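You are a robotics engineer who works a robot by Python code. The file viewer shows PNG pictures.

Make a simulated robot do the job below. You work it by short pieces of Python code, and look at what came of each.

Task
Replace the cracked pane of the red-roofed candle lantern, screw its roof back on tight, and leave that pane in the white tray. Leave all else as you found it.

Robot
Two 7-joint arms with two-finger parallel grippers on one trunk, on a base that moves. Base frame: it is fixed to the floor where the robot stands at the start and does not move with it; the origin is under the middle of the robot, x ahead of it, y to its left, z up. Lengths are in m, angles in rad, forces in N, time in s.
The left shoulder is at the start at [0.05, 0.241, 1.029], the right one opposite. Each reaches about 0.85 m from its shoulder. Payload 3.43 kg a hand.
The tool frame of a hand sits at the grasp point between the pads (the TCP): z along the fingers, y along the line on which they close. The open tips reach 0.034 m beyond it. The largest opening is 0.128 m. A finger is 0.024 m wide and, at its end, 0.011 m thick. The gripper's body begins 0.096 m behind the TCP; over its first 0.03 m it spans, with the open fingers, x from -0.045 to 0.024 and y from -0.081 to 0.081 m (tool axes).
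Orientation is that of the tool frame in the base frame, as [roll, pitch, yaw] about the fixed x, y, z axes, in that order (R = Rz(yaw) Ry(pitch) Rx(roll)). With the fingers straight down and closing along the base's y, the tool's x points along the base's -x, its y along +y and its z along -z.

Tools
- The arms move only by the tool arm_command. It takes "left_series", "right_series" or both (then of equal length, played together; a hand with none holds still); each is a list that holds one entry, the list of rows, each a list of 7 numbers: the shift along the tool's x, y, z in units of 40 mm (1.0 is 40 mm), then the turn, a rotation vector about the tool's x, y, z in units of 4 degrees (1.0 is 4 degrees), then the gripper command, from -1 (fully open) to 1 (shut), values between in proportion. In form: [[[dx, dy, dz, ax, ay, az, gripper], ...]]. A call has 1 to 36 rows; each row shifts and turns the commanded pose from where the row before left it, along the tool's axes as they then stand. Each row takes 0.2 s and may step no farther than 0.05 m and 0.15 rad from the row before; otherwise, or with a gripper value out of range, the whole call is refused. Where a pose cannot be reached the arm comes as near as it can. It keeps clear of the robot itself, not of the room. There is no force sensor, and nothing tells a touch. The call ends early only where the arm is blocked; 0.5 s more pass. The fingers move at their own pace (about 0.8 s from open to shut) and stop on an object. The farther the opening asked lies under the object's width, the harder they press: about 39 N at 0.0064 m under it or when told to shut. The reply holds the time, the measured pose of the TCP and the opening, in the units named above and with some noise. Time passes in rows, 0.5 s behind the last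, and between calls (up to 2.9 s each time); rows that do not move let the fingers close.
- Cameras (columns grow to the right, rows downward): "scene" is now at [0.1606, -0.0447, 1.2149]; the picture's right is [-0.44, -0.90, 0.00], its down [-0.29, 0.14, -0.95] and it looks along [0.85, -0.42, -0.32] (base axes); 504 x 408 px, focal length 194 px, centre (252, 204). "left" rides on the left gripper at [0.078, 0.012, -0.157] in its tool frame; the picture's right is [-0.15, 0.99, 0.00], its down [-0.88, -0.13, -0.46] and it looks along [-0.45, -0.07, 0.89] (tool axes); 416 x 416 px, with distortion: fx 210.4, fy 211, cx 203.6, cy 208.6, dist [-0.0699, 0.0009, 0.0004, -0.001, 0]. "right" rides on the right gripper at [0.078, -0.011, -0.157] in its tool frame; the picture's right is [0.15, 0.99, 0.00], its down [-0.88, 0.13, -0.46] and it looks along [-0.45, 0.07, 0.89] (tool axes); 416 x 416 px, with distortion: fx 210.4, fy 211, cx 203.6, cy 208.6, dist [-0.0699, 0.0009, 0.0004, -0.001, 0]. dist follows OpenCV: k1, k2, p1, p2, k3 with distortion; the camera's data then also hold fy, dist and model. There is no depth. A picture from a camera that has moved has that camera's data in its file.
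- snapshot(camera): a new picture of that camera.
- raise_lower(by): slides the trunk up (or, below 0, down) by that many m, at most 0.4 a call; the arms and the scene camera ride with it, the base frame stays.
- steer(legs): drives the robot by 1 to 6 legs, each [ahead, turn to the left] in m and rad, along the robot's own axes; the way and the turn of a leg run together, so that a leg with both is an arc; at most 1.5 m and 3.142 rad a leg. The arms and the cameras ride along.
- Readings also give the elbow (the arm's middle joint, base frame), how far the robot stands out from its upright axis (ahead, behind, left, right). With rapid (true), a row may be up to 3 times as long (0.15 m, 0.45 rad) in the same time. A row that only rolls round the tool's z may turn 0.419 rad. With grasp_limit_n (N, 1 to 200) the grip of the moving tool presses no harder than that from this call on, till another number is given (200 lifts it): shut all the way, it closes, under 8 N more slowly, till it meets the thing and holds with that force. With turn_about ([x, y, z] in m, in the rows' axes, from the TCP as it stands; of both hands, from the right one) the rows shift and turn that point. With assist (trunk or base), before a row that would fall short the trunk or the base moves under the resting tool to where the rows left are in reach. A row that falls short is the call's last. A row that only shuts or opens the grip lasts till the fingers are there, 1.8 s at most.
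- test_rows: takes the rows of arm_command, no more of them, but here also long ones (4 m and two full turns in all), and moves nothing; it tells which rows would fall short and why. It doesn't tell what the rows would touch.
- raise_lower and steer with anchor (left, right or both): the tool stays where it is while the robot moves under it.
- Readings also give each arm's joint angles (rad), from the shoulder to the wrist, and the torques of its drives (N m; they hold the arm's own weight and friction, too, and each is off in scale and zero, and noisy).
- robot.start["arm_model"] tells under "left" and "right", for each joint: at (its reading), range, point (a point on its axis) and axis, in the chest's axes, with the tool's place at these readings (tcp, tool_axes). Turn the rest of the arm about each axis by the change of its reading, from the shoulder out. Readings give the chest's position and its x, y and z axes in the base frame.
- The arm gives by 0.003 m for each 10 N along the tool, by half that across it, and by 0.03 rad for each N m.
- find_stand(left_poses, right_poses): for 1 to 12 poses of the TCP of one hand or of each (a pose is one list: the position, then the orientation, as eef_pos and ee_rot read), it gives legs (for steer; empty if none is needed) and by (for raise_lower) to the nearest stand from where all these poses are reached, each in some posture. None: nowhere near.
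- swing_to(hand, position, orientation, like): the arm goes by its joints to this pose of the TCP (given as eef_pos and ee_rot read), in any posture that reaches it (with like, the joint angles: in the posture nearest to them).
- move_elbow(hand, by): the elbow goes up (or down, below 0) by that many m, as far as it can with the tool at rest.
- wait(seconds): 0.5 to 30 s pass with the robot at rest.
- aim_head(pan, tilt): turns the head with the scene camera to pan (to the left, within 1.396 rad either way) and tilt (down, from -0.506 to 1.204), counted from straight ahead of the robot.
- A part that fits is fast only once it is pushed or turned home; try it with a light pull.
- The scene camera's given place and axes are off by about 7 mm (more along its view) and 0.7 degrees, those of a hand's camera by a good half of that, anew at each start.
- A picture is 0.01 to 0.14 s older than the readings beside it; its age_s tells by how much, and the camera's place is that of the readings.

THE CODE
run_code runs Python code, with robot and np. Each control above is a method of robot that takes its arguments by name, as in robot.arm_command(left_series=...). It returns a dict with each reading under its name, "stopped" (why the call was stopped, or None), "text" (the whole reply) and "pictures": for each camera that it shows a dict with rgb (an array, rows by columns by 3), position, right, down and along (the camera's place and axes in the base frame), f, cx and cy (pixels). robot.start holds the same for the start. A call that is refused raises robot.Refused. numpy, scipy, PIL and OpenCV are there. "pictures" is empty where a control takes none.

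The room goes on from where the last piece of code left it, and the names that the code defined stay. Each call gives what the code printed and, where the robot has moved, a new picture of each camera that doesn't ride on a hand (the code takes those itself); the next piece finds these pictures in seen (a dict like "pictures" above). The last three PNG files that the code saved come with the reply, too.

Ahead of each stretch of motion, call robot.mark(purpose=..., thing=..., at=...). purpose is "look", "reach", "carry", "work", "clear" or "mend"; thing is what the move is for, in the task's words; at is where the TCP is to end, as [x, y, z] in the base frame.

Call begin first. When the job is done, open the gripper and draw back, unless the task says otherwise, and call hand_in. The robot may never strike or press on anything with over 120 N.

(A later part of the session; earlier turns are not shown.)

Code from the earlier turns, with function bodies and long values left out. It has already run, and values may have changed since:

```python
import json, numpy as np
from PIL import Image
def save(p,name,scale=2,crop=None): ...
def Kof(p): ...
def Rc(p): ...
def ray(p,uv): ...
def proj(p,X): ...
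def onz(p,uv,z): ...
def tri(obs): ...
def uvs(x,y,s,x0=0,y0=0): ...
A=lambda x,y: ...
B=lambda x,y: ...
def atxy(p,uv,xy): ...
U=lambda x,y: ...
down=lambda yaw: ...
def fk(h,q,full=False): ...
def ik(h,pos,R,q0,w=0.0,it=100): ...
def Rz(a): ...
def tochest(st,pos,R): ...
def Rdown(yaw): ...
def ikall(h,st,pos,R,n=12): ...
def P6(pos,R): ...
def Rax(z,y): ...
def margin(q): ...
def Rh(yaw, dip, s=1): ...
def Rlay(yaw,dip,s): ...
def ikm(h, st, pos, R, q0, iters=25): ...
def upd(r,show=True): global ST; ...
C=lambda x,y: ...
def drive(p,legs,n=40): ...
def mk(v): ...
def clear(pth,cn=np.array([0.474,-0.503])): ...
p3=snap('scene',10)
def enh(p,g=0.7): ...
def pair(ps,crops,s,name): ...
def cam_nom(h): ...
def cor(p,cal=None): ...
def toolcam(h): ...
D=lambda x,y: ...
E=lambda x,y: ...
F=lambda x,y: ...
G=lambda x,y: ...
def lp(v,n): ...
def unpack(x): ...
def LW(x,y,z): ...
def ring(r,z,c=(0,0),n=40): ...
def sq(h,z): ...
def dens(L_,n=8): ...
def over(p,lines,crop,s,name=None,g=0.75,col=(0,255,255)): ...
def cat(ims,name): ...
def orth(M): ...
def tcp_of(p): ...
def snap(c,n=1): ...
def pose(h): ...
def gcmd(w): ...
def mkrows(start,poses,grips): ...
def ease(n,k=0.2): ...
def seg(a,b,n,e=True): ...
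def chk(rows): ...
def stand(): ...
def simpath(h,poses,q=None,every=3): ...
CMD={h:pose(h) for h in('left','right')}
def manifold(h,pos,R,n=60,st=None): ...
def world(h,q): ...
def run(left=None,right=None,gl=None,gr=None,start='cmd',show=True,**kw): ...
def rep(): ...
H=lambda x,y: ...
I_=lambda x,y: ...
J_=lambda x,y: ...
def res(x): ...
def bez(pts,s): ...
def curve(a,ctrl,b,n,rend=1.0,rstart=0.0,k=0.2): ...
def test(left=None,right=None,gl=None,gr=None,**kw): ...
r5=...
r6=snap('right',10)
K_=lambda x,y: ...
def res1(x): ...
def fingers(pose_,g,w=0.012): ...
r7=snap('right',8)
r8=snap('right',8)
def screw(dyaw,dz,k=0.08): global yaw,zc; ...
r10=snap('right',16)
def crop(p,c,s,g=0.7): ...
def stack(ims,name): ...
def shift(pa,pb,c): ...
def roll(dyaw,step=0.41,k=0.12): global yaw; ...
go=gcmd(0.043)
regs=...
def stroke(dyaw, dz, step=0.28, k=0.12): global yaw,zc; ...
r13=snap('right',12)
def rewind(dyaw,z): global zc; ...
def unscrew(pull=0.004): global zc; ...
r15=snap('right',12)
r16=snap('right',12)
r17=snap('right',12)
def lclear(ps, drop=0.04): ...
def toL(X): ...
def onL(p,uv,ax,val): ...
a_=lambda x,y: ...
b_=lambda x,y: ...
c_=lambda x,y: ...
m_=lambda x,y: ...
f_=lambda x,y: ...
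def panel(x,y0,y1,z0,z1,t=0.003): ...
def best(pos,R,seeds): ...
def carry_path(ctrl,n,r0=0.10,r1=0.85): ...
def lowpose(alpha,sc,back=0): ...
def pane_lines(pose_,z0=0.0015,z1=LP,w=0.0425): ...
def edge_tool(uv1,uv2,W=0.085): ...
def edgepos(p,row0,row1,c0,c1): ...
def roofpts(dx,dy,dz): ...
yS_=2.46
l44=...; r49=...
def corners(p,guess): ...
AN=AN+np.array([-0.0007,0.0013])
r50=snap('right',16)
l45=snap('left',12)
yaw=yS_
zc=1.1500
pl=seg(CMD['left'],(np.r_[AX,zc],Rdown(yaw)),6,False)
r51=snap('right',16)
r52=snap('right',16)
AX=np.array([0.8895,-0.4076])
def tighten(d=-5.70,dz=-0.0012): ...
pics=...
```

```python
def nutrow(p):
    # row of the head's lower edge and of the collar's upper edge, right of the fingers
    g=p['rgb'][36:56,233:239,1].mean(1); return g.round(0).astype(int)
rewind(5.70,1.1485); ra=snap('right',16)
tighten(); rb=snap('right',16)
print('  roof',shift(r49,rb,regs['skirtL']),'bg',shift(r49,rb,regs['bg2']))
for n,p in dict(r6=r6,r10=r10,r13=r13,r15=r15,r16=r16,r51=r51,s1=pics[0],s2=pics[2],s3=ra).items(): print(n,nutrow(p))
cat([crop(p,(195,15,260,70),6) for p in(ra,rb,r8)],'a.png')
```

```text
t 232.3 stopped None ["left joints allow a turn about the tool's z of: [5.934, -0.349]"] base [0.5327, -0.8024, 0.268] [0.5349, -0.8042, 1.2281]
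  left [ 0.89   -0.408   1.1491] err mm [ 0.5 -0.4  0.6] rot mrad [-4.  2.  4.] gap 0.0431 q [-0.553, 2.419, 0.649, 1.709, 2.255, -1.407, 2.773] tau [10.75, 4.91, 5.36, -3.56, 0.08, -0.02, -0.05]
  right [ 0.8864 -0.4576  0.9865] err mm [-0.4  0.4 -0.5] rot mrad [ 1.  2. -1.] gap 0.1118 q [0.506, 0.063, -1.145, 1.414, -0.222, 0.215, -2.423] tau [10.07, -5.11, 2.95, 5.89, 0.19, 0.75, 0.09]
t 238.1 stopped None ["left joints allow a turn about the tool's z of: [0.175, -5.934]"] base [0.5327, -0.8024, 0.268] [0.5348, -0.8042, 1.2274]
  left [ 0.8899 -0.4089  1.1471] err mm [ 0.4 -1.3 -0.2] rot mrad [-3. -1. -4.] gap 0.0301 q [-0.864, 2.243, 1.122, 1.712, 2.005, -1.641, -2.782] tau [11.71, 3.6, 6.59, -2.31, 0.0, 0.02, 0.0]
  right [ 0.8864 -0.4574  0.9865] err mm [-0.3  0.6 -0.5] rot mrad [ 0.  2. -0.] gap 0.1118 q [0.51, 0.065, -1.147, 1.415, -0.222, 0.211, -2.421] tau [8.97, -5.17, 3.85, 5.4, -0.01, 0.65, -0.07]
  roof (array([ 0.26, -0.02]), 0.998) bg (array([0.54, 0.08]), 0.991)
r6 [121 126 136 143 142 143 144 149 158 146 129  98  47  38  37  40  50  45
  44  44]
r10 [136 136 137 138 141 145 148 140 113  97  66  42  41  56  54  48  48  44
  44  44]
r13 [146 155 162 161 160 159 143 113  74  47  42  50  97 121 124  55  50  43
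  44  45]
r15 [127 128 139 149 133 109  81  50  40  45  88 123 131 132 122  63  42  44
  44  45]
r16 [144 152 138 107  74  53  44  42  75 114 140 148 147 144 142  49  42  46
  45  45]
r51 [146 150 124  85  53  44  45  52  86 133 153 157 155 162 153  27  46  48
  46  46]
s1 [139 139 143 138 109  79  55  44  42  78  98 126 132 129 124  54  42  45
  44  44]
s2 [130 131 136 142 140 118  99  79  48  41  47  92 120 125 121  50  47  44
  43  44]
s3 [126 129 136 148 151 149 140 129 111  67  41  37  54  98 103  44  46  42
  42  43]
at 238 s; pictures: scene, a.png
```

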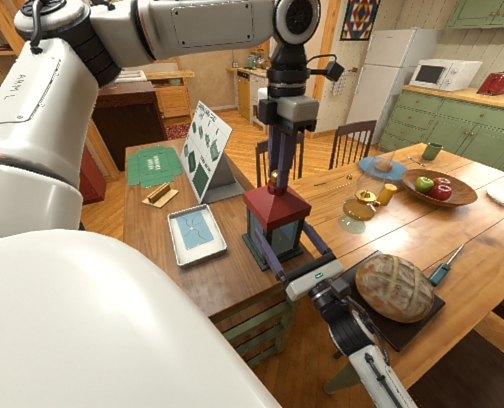

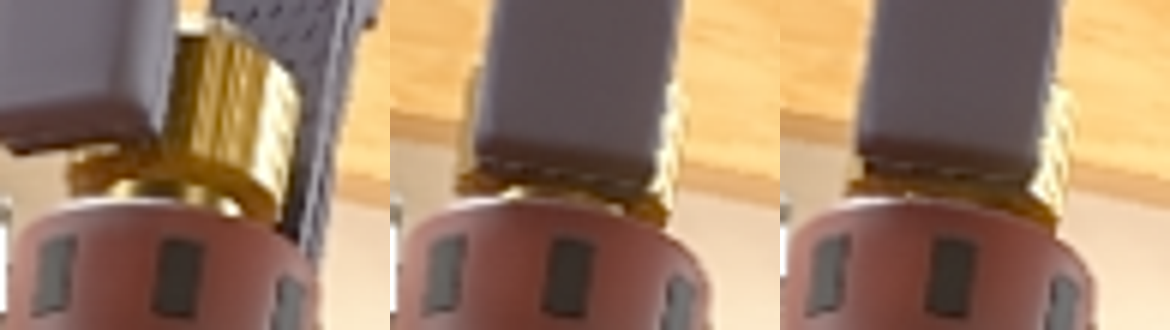

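```python
rewind(4.45,1.1482); ra=snap('right',16); print(nutrow(ra))
p_=(np.r_[AX,zc],Rdown(yaw))
run(left=[p_]+stroke(-2.0,-0.0005,step=0.22),gl=1.0)
rb=snap('right',16);print(nutrow(rb),'bg',shift(ra,rb,regs['bg2']),'roof',shift(ra,rb,regs['skirtL']))
def turn_small(d,n=4):
    global yaw
    ps=[(np.r_[AX,zc],Rdown(yaw+d*(i+1)/n)) for i in range(n)];yaw+=d
    run(left=ps+[ps[-1]],gl=1.0)
    p=snap('right',16);print('  yaw',round(yaw,2),nutrow(p),'bg',shift(ra,p,regs['bg2']),'roof',shift(ra,p,regs['skirtL']));return p
rc=turn_small(-0.5)
cat([crop(p,(195,15,260,70),6) for p in(ra,rb,rc)],'a.png')
```

```text
t 241.7 stopped None ["left joints allow a turn about the tool's z of: [4.712, -1.571]"] base [0.5327, -0.8024, 0.268] [0.5349, -0.8044, 1.2274]
  left [ 0.8907 -0.4087  1.1489] err mm [ 1.2 -1.1  0.7] rot mrad [-1.  1.  3.] gap 0.0426 q [-0.581, 2.395, 0.7, 1.71, 2.22, -1.431, 1.546] tau [11.65, 3.97, 5.04, -3.62, -0.01, 0.0, 0.03]
  right [ 0.8864 -0.4574  0.9865] err mm [-0.3  0.6 -0.5] rot mrad [ 1.  2. -1.] gap 0.1118 q [0.508, 0.063, -1.147, 1.415, -0.222, 0.211, -2.421] tau [7.83, -6.67, 4.46, 6.03, 0.01, 0.27, -0.28]
[ 96 108 108 100 101 106 110 110  94  75  47  32  29  26  36  34  37  34
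  36  37]
t 245.3 stopped None ["left joints allow a turn about the tool's z of: [2.618, -3.491]"] base [0.5327, -0.8024, 0.268] [0.5349, -0.8044, 1.2262]
  left [ 0.8903 -0.4086  1.1494] err mm [ 0.8 -1.   1.7] rot mrad [-2.  2. -1.] gap 0.0309 q [-0.77, 2.278, 0.993, 1.709, 2.065, -1.583, -0.363] tau [12.17, 4.42, 6.96, -2.87, 0.61, -0.2, 0.01]
  right [ 0.8863 -0.4573  0.9865] err mm [-0.5  0.7 -0.5] rot mrad [ 0.  2. -1.] gap 0.1118 q [0.508, 0.066, -1.147, 1.421, -0.222, 0.208, -2.421] tau [9.53, -4.73, 3.7, 5.08, 0.11, 0.64, -0.08]
[148 147 152 161 165 159 153 154 156 127  88  58  42  36  36  47  50  45
  44  45] bg (array([ 0.22, -0.09]), 0.991) roof (array([ 0.03, -0.02]), 0.999)
t 246.4 stopped None ["left joints allow a turn about the tool's z of: [2.094, -4.014]"] base [0.5327, -0.8024, 0.268] [0.5349, -0.8049, 1.2262]
  left [ 0.8901 -0.4085  1.1479] err mm [ 0.6 -0.9  0.2] rot mrad [-1.  0.  2.] gap 0.0309 q [-0.801, 2.265, 1.038, 1.707, 2.046, -1.606, -0.848] tau [11.35, 3.56, 5.89, -2.57, 0.17, -0.66, -0.19]
  right [ 0.8863 -0.4574  0.9864] err mm [-0.4  0.6 -0.6] rot mrad [ 1.  2. -1.] gap 0.1118 q [0.508, 0.065, -1.147, 1.419, -0.222, 0.208, -2.421] tau [10.22, -4.47, 3.63, 5.54, 0.19, 0.48, 0.03]
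  yaw -1.29 [142 146 145 146 147 151 161 165 160 137 123  78  46  41  44  48  50  43
  43  44] bg (array([0.14, 0.01]), 0.994) roof (array([0.01, 0.07]), 0.999)
at 246 s; pictures: scene, a.png
```

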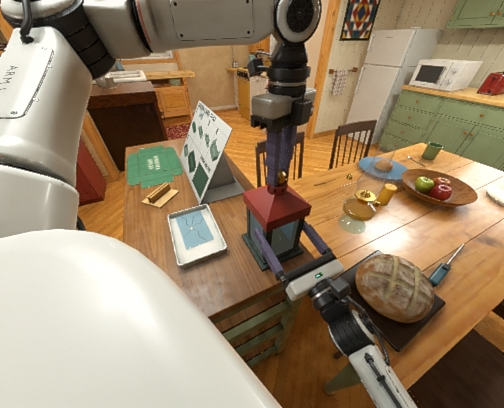

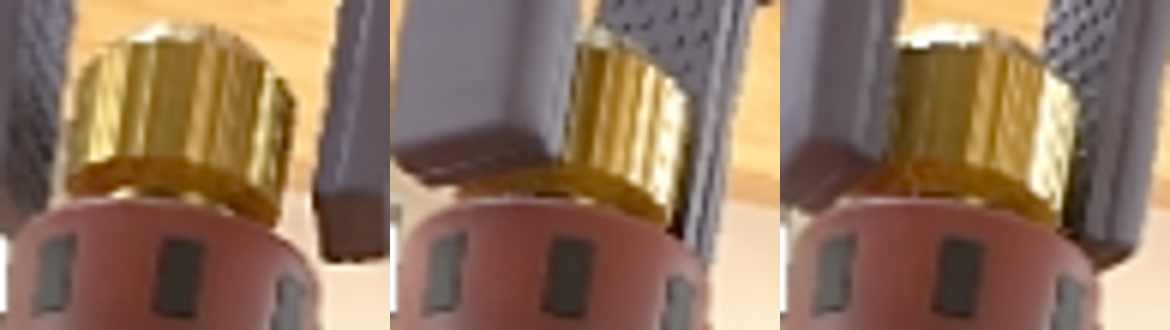

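```python
la=snap('left',8)
rd=turn_small(-0.35,3);lb=snap('left',8)
cat([crop(p,(195,15,260,70),6) for p in(rc,rd,r6)],'a.png');cat([crop(p,(175,170,235,230),8) for p in(la,lb)],'b.png')
```

```text
t 247.3 stopped None ["left joints allow a turn about the tool's z of: [1.745, -4.363]"] base [0.5327, -0.8024, 0.268] [0.5345, -0.8031, 1.2266]
  left [ 0.8906 -0.408   1.1484] err mm [ 1.1 -0.4  0.7] rot mrad [ 1. -1. -4.] gap 0.0308 q [-0.845, 2.248, 1.098, 1.712, 2.016, -1.628, -1.187] tau [11.14, 3.75, 5.92, -2.38, 0.35, -0.39, -0.14]
  right [ 0.8863 -0.4574  0.9864] err mm [-0.4  0.6 -0.6] rot mrad [ 1.  2. -2.] gap 0.1118 q [0.506, 0.063, -1.145, 1.415, -0.223, 0.213, -2.423] tau [9.69, -5.13, 3.8, 5.16, 0.13, 0.46, -0.06]
  yaw -1.64 [113 109 110 114 114 112 108 104  97  71  53  47  31  26  26  36  45  40
  40  41] bg (array([-0.04, -0.04]), 0.997) roof (array([-0.04,  0.04]), 0.999)
at 247 s; pictures: scene, a.png, b.png
```

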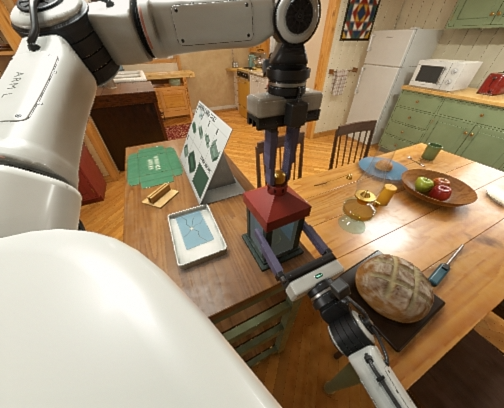

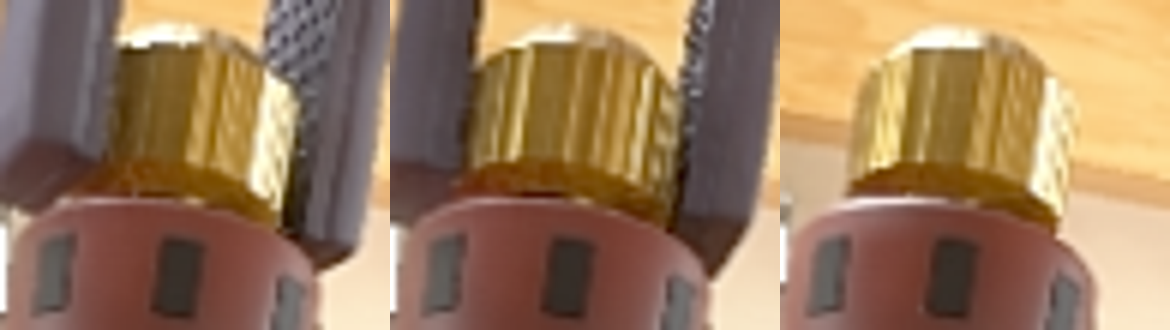

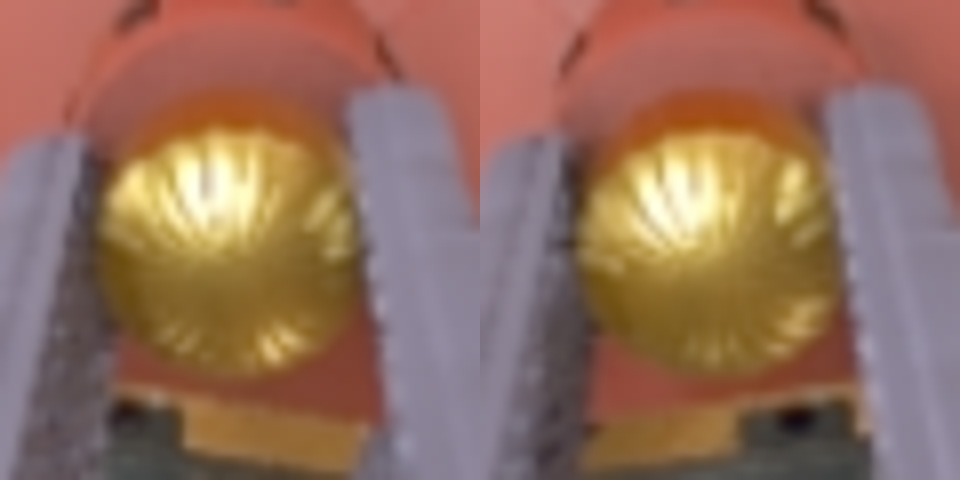

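```python
re_=turn_small(-0.42,3)
cat([crop(p,(195,15,260,70),6) for p in(rd,re_,r6)],'a.png')
```

```text
t 248.2 stopped None ["left joints allow a turn about the tool's z of: [1.396, -4.887]"] base [0.5327, -0.8024, 0.268] [0.5345, -0.8033, 1.2268]
  left [ 0.8915 -0.4088  1.1492] err mm [ 2.  -1.2  1.5] rot mrad [-1. -6. 15.] gap 0.0303 q [-0.836, 2.248, 1.087, 1.716, 2.019, -1.62, -1.59] tau [10.75, 3.97, 5.99, -1.45, 0.35, -0.74, -0.53]
  right [ 0.885  -0.4578  0.9869] err mm [-1.8  0.2 -0.1] rot mrad [-2.  1. -2.] gap 0.1118 q [0.504, 0.063, -1.145, 1.415, -0.223, 0.209, -2.424] tau [9.43, -4.73, 4.36, 5.15, 0.11, 0.47, -0.02]
  yaw -2.06 [61 63 62 73 79 76 71 68 65 62 46 30 27 20 26 41 44 39 40 41] bg (array([-0.27, -0.26]), 0.993) roof (array([-0.17, -0.05]), 0.997)
at 248 s; pictures: scene, a.png
```

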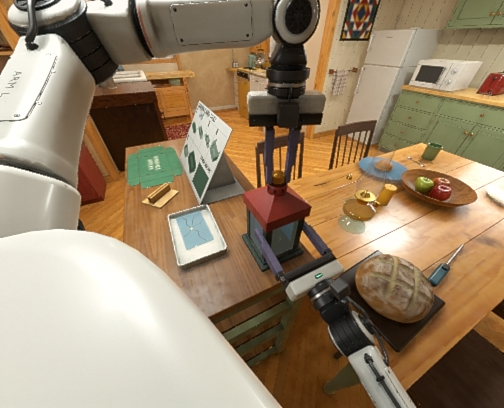

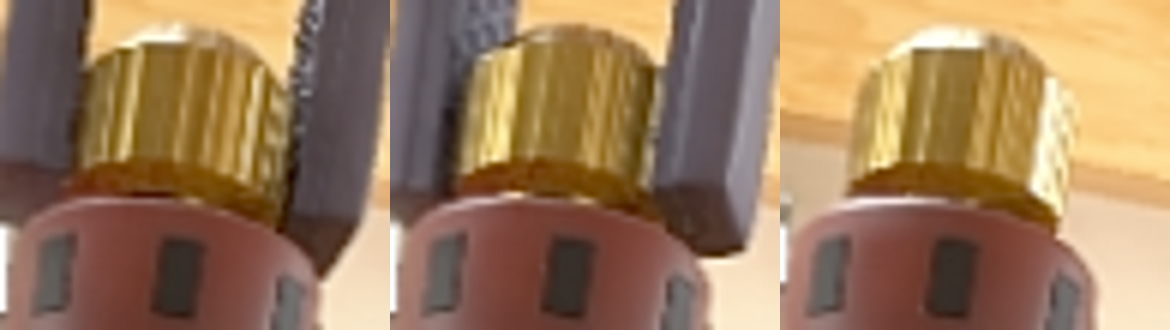

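```python
rf=turn_small(-0.22,3)
cat([crop(p,(200,20,255,62),9) for p in(re_,rf,r6)],'a.png')
```

```text
t 249.0 stopped None ["left joints allow a turn about the tool's z of: [1.222, -5.061]"] base [0.5327, -0.8024, 0.268] [0.5345, -0.8033, 1.2268]
  left [ 0.8897 -0.4096  1.1497] err mm [ 0.2 -2.   2. ] rot mrad [-0. -5. 12.] gap 0.0311 q [-0.848, 2.244, 1.103, 1.717, 2.011, -1.628, -1.808] tau [11.44, 3.13, 6.05, -1.47, 0.17, -0.6, -0.42]
  right [ 0.8849 -0.4578  0.9869] err mm [-1.9  0.2 -0.1] rot mrad [-1.  1. -3.] gap 0.1118 q [0.503, 0.063, -1.143, 1.415, -0.223, 0.209, -2.426] tau [8.86, -5.09, 5.35, 5.02, 0.04, 0.66, -0.29]
  yaw -2.28 [73 74 72 71 70 71 64 49 30 26 29 28 25 20 25 38 42 38 38 39] bg (array([-0.59, -0.16]), 0.992) roof (array([-0.25, -0.06]), 0.995)
at 249 s; pictures: scene, a.png
```

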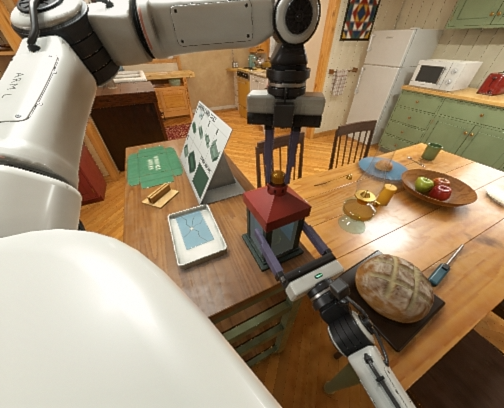

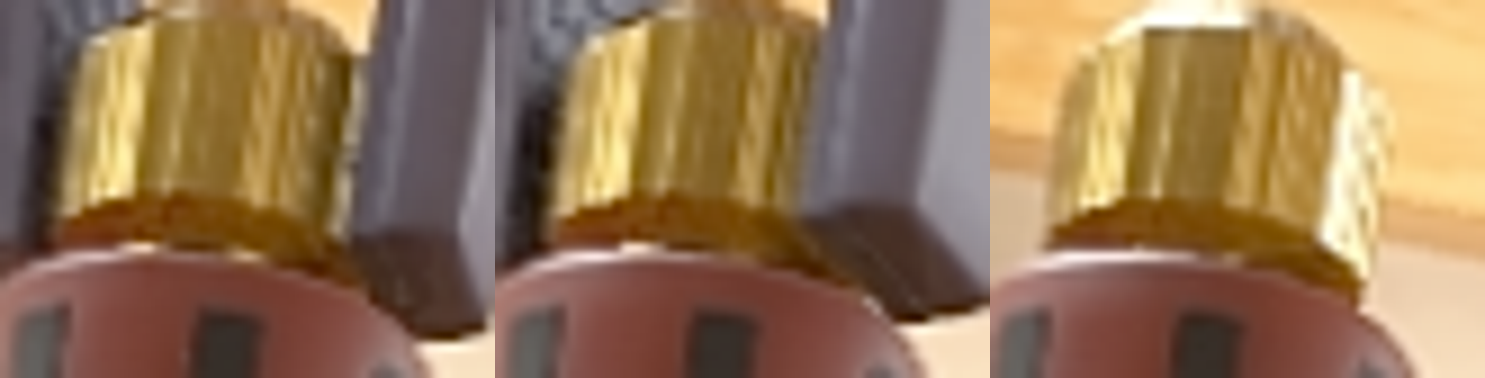

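```python
rf=snap('right',32)
def vedge(p,c0,c1,r0,r1,ch=1,sg=-1):
    g=p['rgb'][r0:r1,c0:c1,ch].mean(1);d=np.clip(sg*np.diff(g),0,None);i=int(np.argmax(d));lo_,hi_=max(i-1,0),min(i+2,len(d));w=d[lo_:hi_]
    return round(r0+.5+(w*np.arange(lo_,hi_)).sum()/w.sum(),2)
for n,p in dict(r5=r5,r6=r6,ra=ra,rc=rc,rd=rd,re=re_,rf=rf).items():
    print(n,'head edge',[vedge(p,c,c+3,37,47) for c in(211,216,220,224,227)],'window top',vedge(p,222,227,51,58,0),'window bottom',vedge(p,221,226,62,72,0,1))
print(shift(re_,rf,(208,26,232,44)),shift(r6,rf,(208,30,232,46)),shift(r6,rf,regs['window']))
```

```text
r5 head edge [np.float64(41.75), np.float64(41.13), np.float64(41.23), np.float64(41.83), np.float64(42.56)] window top 54.05 window bottom 67.3
r6 head edge [np.float64(42.44), np.float64(41.65), np.float64(41.74), np.float64(42.42), np.float64(42.84)] window top 54.24 window bottom 67.74
ra head edge [np.float64(41.06), np.float64(40.56), np.float64(40.62), np.float64(40.92), np.float64(41.66)] window top 54.13 window bottom 67.59
rc head edge [np.float64(41.2), np.float64(40.81), np.float64(40.99), np.float64(41.71), np.float64(42.28)] window top 54.16 window bottom 67.57
rd head edge [np.float64(41.62), np.float64(40.71), np.float64(41.16), np.float64(41.48), np.float64(42.27)] window top 54.13 window bottom 67.57
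re head edge [np.float64(41.65), np.float64(40.94), np.float64(40.91), np.float64(41.74), np.float64(42.4)] window top 54.1 window bottom 67.45
rf head edge [np.float64(41.88), np.float64(40.99), np.float64(41.03), np.float64(41.76), np.float64(42.36)] window top 54.11 window bottom 67.58
(array([-0.23,  0.3 ]), 0.978) (array([ 0.09, -0.54]), 0.976) (array([0.93, 0.01]), 0.988)
at 249 s; pictures: none, as the robot has not moved
```

```python
run(left=[CMD['left']],gl=go)
rg=snap('right',32);lg=snap('left',16)
for n,p in dict(r5=r5,r6=r6,r7=r7,rf=rf,rg=rg).items():
    print(n,'head edge',[float(vedge(p,c,c+3,37,47)) for c in(211,216,220,224,227)],'window top',vedge(p,222,227,51,58,0),'window bottom',vedge(p,221,226,62,72,0,1))
print(shift(r6,rg,(208,30,232,46)),shift(r6,rg,regs['window']),shift(r5,r6,(208,30,232,46)),shift(r5,r6,regs['window']))
stack([cat([crop(p,(200,14,255,62),9) for p in(r5,r6,rg)],'a.png') or Image.open('a.png')],'a.png')
crop(lg,(160,150,250,240),8).save('b.png')
```

```text
t 249.8 stopped None ["left joints allow a turn about the tool's z of: [1.222, -5.061]"] base [0.5327, -0.8024, 0.268] [0.5342, -0.8032, 1.2268]
  left [ 0.8881 -0.4087  1.1498] err mm [-1.4 -1.1  2.1] rot mrad [ 1. -3. -1.] gap 0.043 q [-0.848, 2.244, 1.105, 1.719, 2.011, -1.632, -1.82] tau [11.46, 4.68, 6.7, -2.87, 0.13, 0.04, -0.02]
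  right [ 0.885  -0.4579  0.9869] err mm [-1.7  0.1 -0.1] rot mrad [-1.  1. -2.] gap 0.1118 q [0.504, 0.063, -1.143, 1.414, -0.223, 0.213, -2.424] tau [10.2, -5.0, 4.28, 5.24, 0.18, 0.47, -0.11]
r5 head edge [41.75, 41.13, 41.23, 41.83, 42.56] window top 54.05 window bottom 67.3
r6 head edge [42.44, 41.65, 41.74, 42.42, 42.84] window top 54.24 window bottom 67.74
r7 head edge [42.39, 41.74, 39.06, 39.11, 41.13] window top 54.37 window bottom 67.74
rf head edge [41.88, 40.99, 41.03, 41.76, 42.36] window top 54.11 window bottom 67.58
rg head edge [41.88, 41.08, 41.1, 41.77, 42.36] window top 54.16 window bottom 67.59
(array([ 0.1, -0.5]), 0.988) (array([1.04, 0.38]), 0.962) (array([0.67, 0.3 ]), 0.98) (array([0.4 , 0.54]), 0.991)
at 250 s; pictures: scene, a.png, b.png
```

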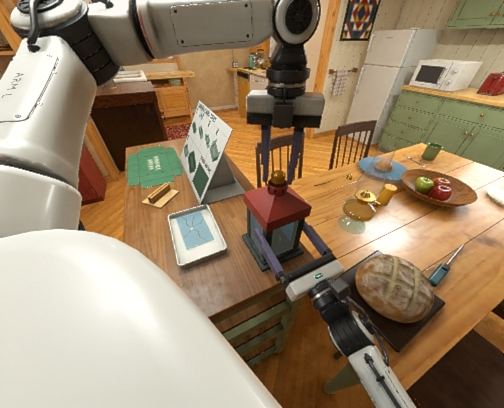

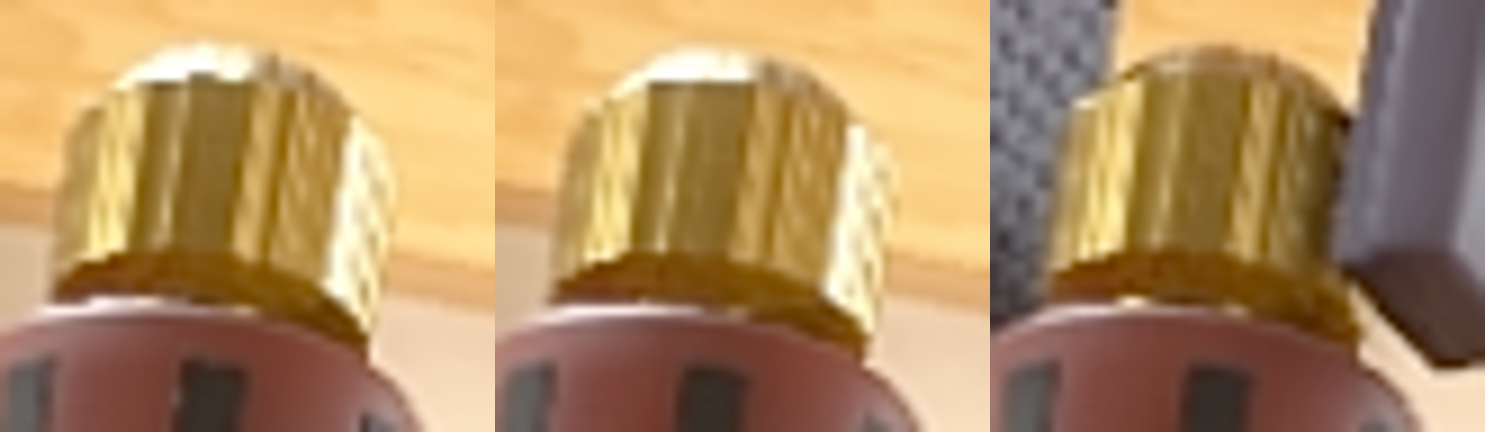

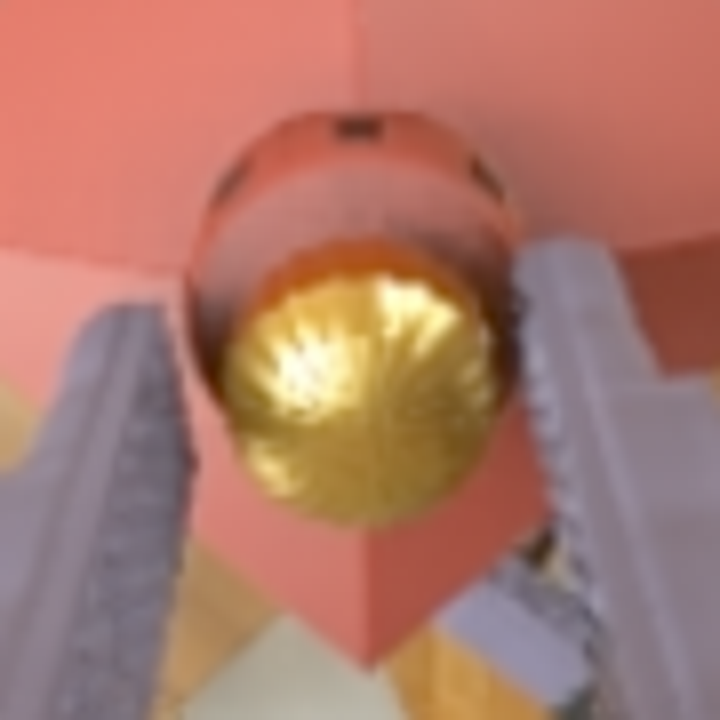

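```python
AX=np.array([0.8900,-0.4073])
p_=(np.r_[AX,zc-0.0005],Rdown(yaw));zc-=0.0005
ps=[p_,p_]+[(np.r_[AX,zc],Rdown(yaw-0.1*(i+1))) for i in range(4)];yaw-=0.4
run(left=ps,gl=[go]+[1.0]*5,grasp_limit_n=200)
rh=snap('right',32)
def hd(p): return [float(vedge(p,c,c+3,37,47)) for c in(211,216,220)],float(vedge(p,222,227,51,58,0)),float(vedge(p,221,226,62,72,0,1))
print(hd(rg),hd(rh),shift(ra,rh,regs['bg2']))
cat([crop(p,(200,14,255,62),9) for p in(r6,rg,rh)],'a.png')
```

```text
t 251.8 stopped None ["left joints allow a turn about the tool's z of: [0.698, -5.411]"] base [0.5327, -0.8024, 0.268] [0.5343, -0.8032, 1.2266]
  left [ 0.8904 -0.4096  1.1473] err mm [ 0.4 -2.3  0.1] rot mrad [-1. -2.  3.] gap 0.0305 q [-0.836, 2.255, 1.08, 1.71, 2.023, -1.618, -2.229] tau [11.89, 3.54, 5.87, -2.22, 0.05, 0.03, -0.21]
  right [ 0.8851 -0.4579  0.9869] err mm [-1.7  0.1 -0.1] rot mrad [-1.  1. -3.] gap 0.1118 q [0.503, 0.063, -1.143, 1.415, -0.223, 0.211, -2.426] tau [8.97, -5.45, 4.71, 5.77, 0.08, 0.29, -0.21]
([41.88, 41.08, 41.1], 54.16, 67.59) ([41.9, 41.15, 41.34], 54.17, 67.58) (array([-0.5 , -0.09]), 0.992)
at 252 s; pictures: scene, a.png
```

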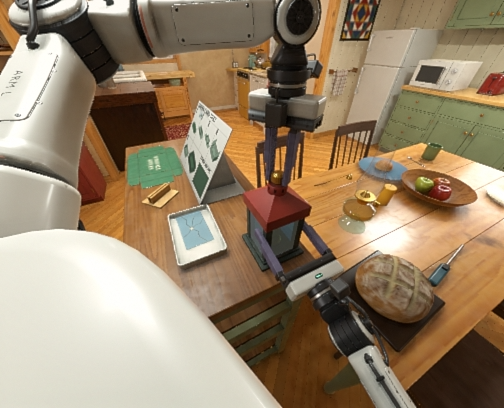

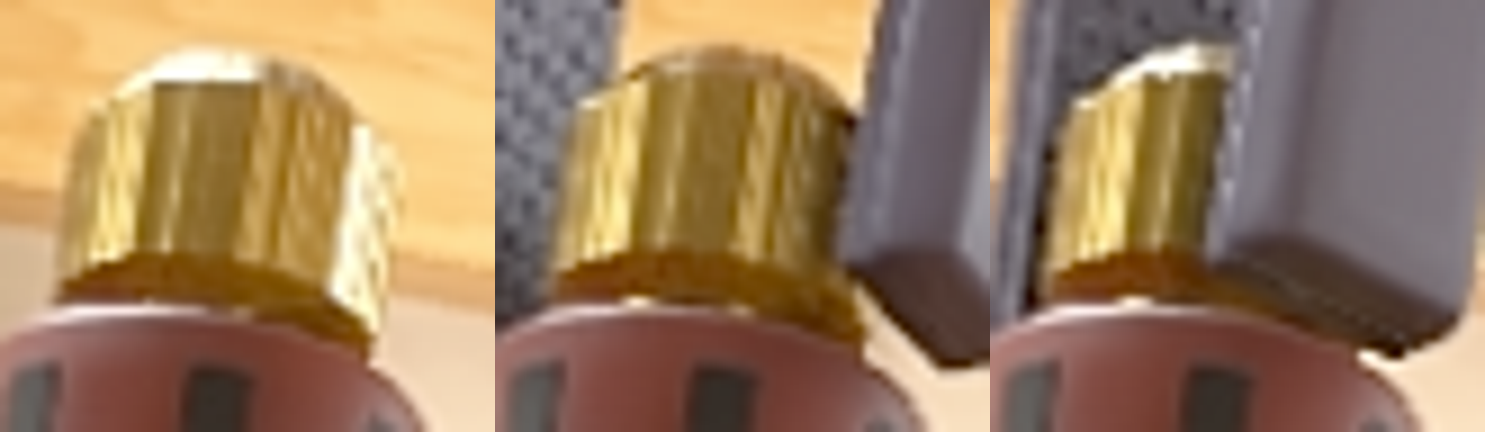

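```python
seq=dict(r6=r6,ra=ra,rc=rc,rd=rd,re=re_,rf=rf,rg=rg,rh=rh)
from scipy.ndimage import map_coordinates,gaussian_filter1d
def prof(p):
    th=np.linspace(-1.25,1.25,200);out=[]
    q=cor(r6)
    for z in np.linspace(1.121,1.130,7):
        pts=np.array([LW(0.0153*np.sin(t),-0.0153*np.cos(t),z) for t in th]);uv=proj(q,pts)
        out.append(map_coordinates(p['rgb'][...,1],[uv[:,1],uv[:,0]],order=3))
    return np.array(out)
rows=[]
for n,p in seq.items():
    a=prof(p);m=a.mean(0);hp=m-gaussian_filter1d(m,10)
    rows.append(np.vstack([np.tile(m,(10,1)),np.tile(128+hp*5,(10,1)),np.zeros((2,200))]))
Image.fromarray(np.clip(np.vstack(rows),0,255).astype(np.uint8)).resize((1200,22*8*5),Image.BICUBIC).save('a.png')
ims=[crop(p,(203,18,246,48),7,0.8) for p in seq.values()]
cat(ims[:4],'t1.png');cat(ims[4:],'t2.png');stack([Image.open('t1.png'),Image.open('t2.png')],'b.png')
lh=snap('left',24);cat([crop(p,(180,172,228,222),6,0.9) for p in(la,lb,lg,lh)],'c.png')
```

```text
at 252 s; pictures: t2.png, b.png, c.png
```

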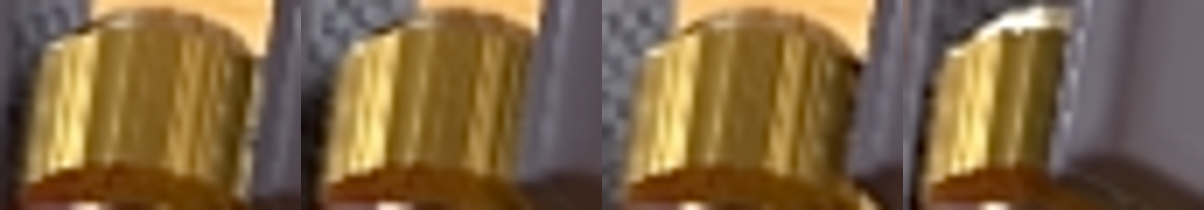

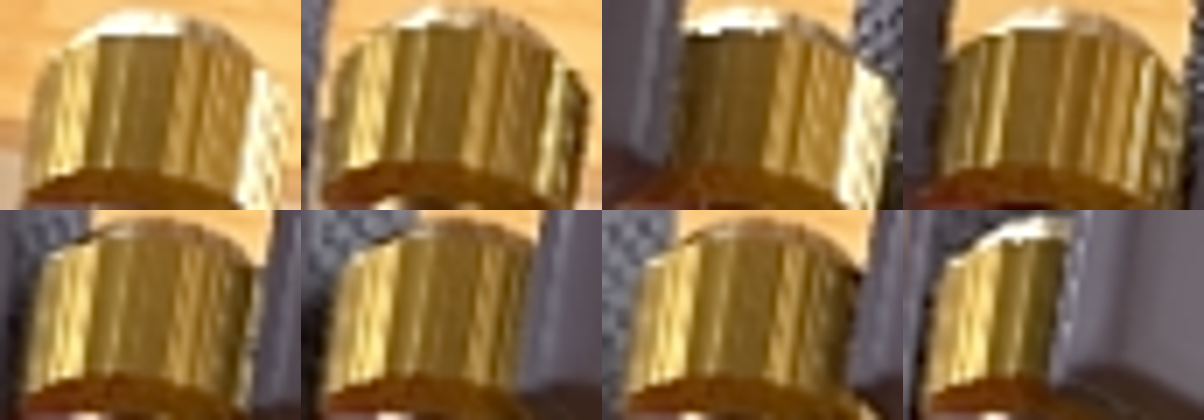

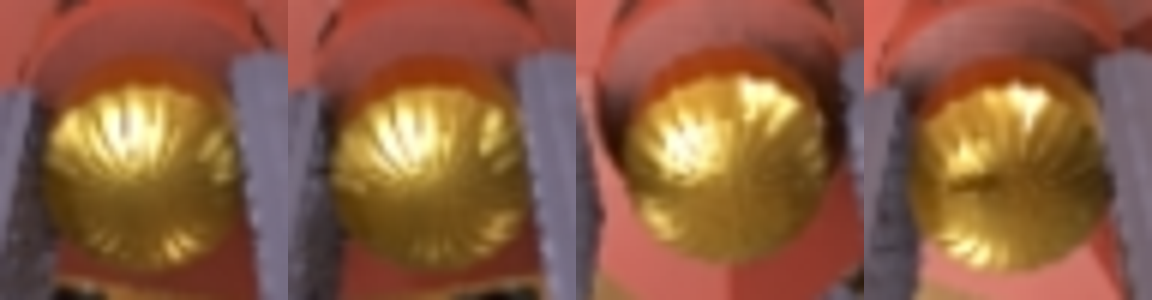

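View /workdir/runs/start0/a.png

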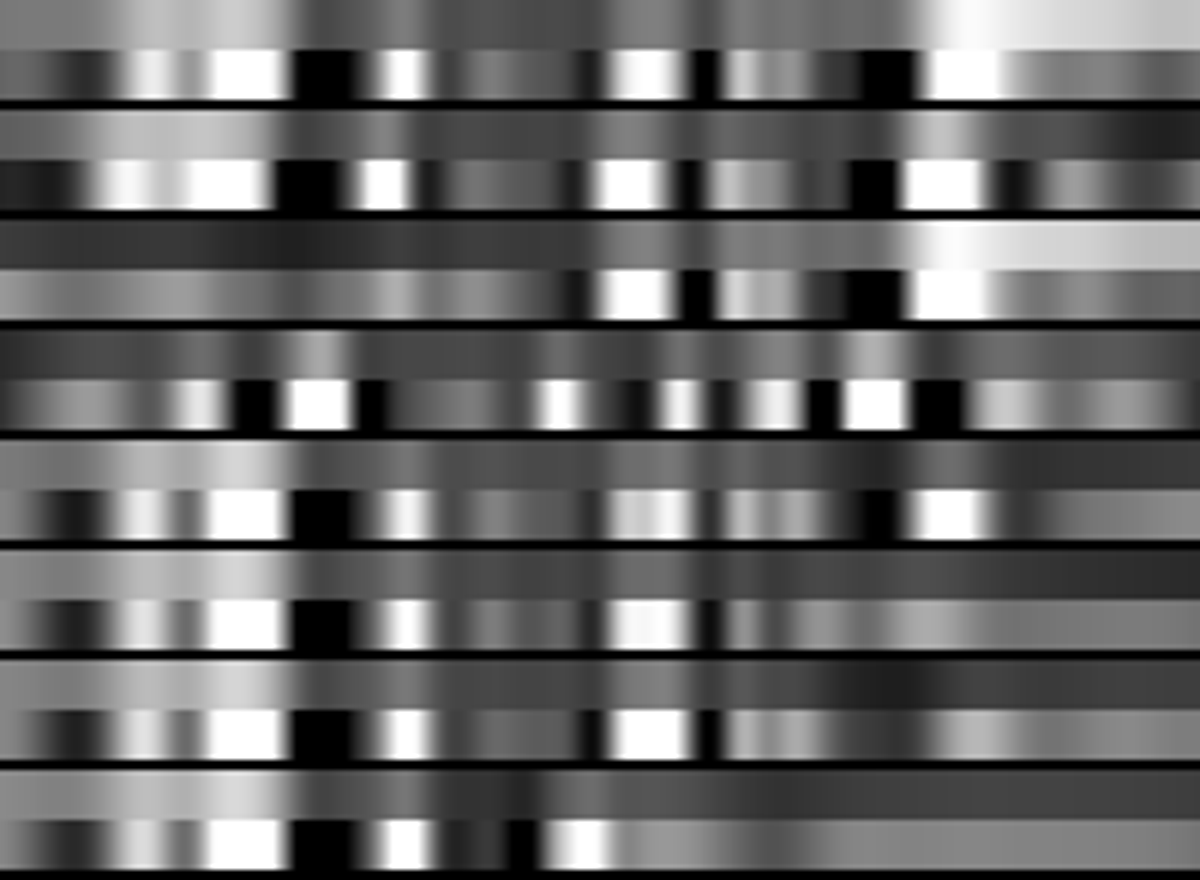

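```python
HP={}
for n,p in seq.items():
    m=prof(p).mean(0);HP[n]=(m-gaussian_filter1d(m,8))
def cmp(a,b,lo_=25,hi_=95):
    cs=[np.corrcoef(HP[a][lo_:hi_],HP[b][lo_+s:hi_+s])[0,1] for s in range(-15,16)];i=int(np.argmax(cs));return round((i-15)*2.5/199,3),round(cs[i],2)
for a,b in[('r6','rg'),('ra','rd'),('rd','re'),('re','rf'),('rf','rg'),('rg','rh'),('re','rh'),('ra','rh'),('rd','rh')]: print(a,b,cmp(a,b))
```

```text
r6 rg (0.0, np.float64(0.98))
ra rd (-0.126, np.float64(0.74))
rd re (-0.138, np.float64(0.75))
re rf (0.0, np.float64(1.0))
rf rg (0.0, np.float64(1.0))
rg rh (0.0, np.float64(0.95))
re rh (0.0, np.float64(0.93))
ra rh (0.038, np.float64(0.83))
rd rh (-0.138, np.float64(0.66))
at 252 s; pictures: none, as the robot has not moved
```

```python
pl,Rl=CMD['left']; pr,Rr=CMD['right']
pl=np.array(pl); pr=np.array(pr)
d=Rr[:,2].copy(); d[2]=0; d/=np.linalg.norm(d)
n=10
s=np.array([0.5-0.5*np.cos(np.pi*(i+1)/n) for i in range(n)])
hold=4
L=[(pl,Rl)]*hold+[(pl+np.array([0,0,0.085])*k,Rl) for k in s]
Rr_=[(pr,Rr)]*hold+[(pr-d*0.15*k+np.array([0,0,0.035])*max(0,(k-0.4)/0.6)**2,Rr) for k in s]
print(test(left=L,right=Rr_,gl=gcmd(0.07),gr=-1))
```

```text
left (14, np.float64(0.0131), np.float64(0.0))
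right (14, np.float64(0.0238), np.float64(0.0))
every row is in reach
{'stopped': None, 'text': 'every row is in reach', 'every row is in reach': '', 'pictures': {}}
at 252 s; pictures: scene
```

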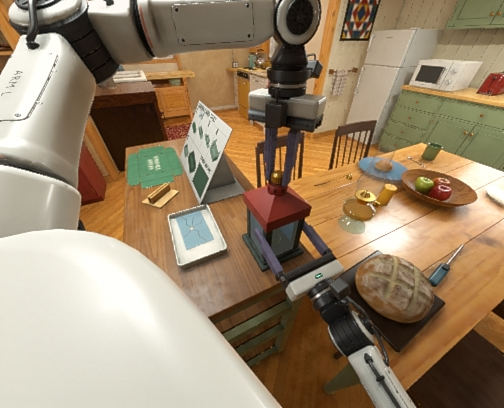

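```python
L=L[2:]; Rr_=Rr_[2:]
robot.mark(purpose="clear", thing="red-roofed candle lantern", at=[float(x) for x in L[-1][0]])
r=run(left=L,right=Rr_,gl=gcmd(0.07),gr=-1)
```

```text
t 255.0 stopped None ["left joints allow a turn about the tool's z of: [0.698, -5.411]", "right joints allow a turn about the tool's z of: [6.283, -1.571]"] base [0.5327, -0.8024, 0.268] [0.5343, -0.8031, 1.2266]
  left [ 0.8905 -0.4074  1.2338] err mm [ 0.5 -0.1  1.6] rot mrad [-1. -2.  0.] gap 0.0696 q [-0.724, 2.339, 1.124, 1.529, 2.126, -1.794, -2.293] tau [11.41, 4.69, 5.55, -2.55, 0.1, 0.16, 0.06]
  right [ 0.8758 -0.6073  1.0232] err mm [-0.8  0.4  1.2] rot mrad [-0.  3.  1.] gap 0.1278 q [0.394, 0.548, -1.091, 1.957, -0.218, 0.157, -2.309] tau [6.95, -0.52, 4.23, 4.84, 0.12, 0.79, -0.03]
at 255 s; pictures: scene
```

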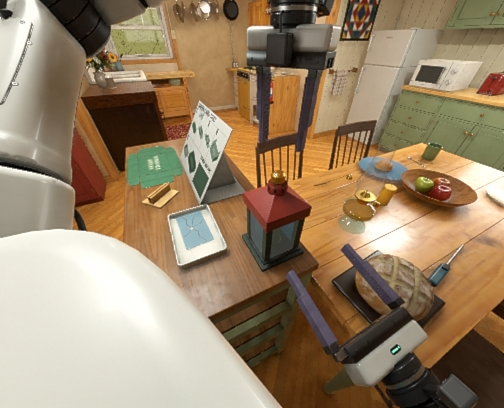

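```python
from PIL import Image
ps=robot.snapshot(camera='scene')['pictures']['scene']
pL=robot.snapshot(camera='left')['pictures']['left']
pR=robot.snapshot(camera='right')['pictures']['right']
def cr(p,box,s):
    im=Image.fromarray(np.asarray(p['rgb']).astype('uint8')).crop(box); return im.resize((im.width*s,im.height*s),Image.LANCZOS)
a=cr(p3,(110,90,340,300),3); b=cr(ps,(110,90,340,300),3)
W=Image.new('RGB',(a.width*2,a.height)); W.paste(a,(0,0)); W.paste(b,(a.width,0)); W.save('final_cmp.png')
cr(pL,(0,0,416,416),2).save('final_L.png'); cr(pR,(0,0,416,416),2).save('final_R.png')
```

```text
at 255 s; pictures: final_cmp.png, final_L.png, final_R.png
```

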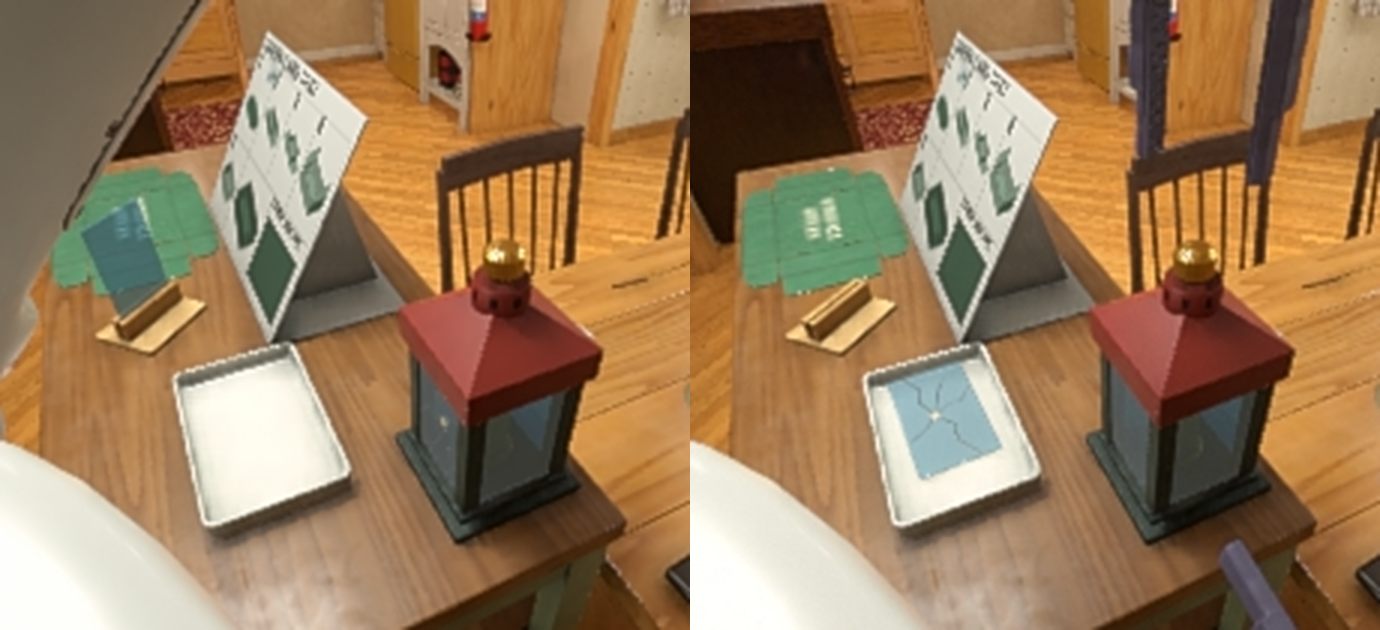

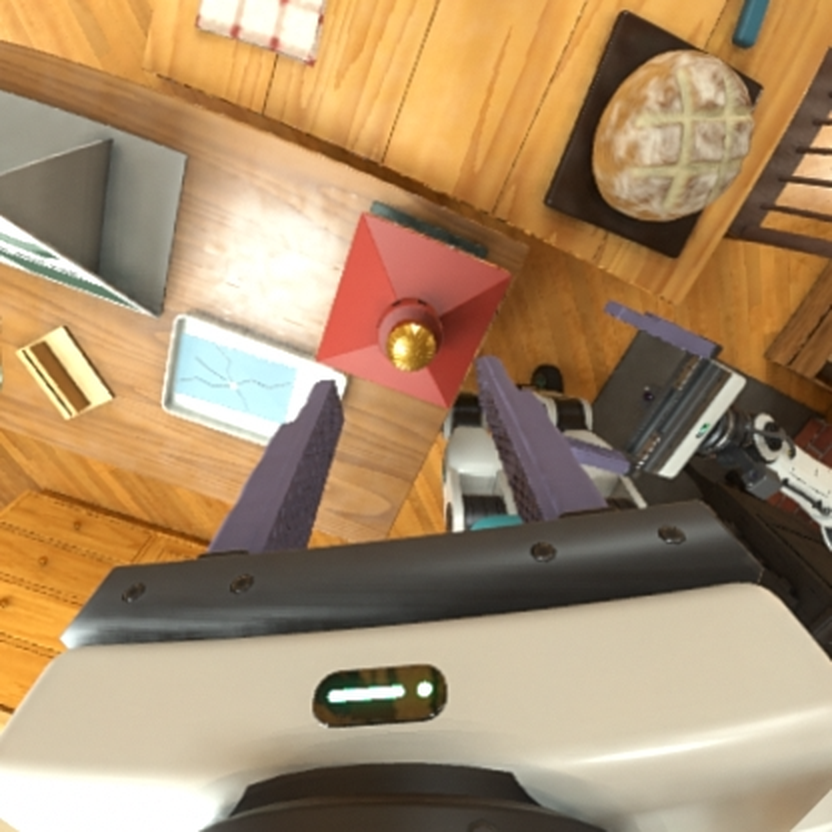

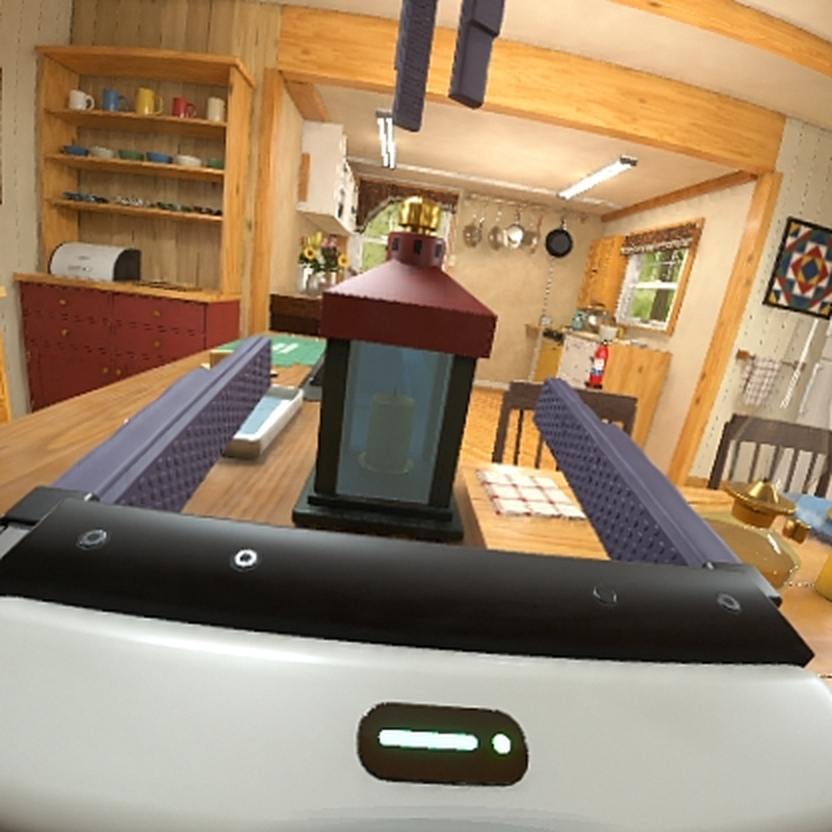

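Request:
hand_in()

```text
Handed in.
```

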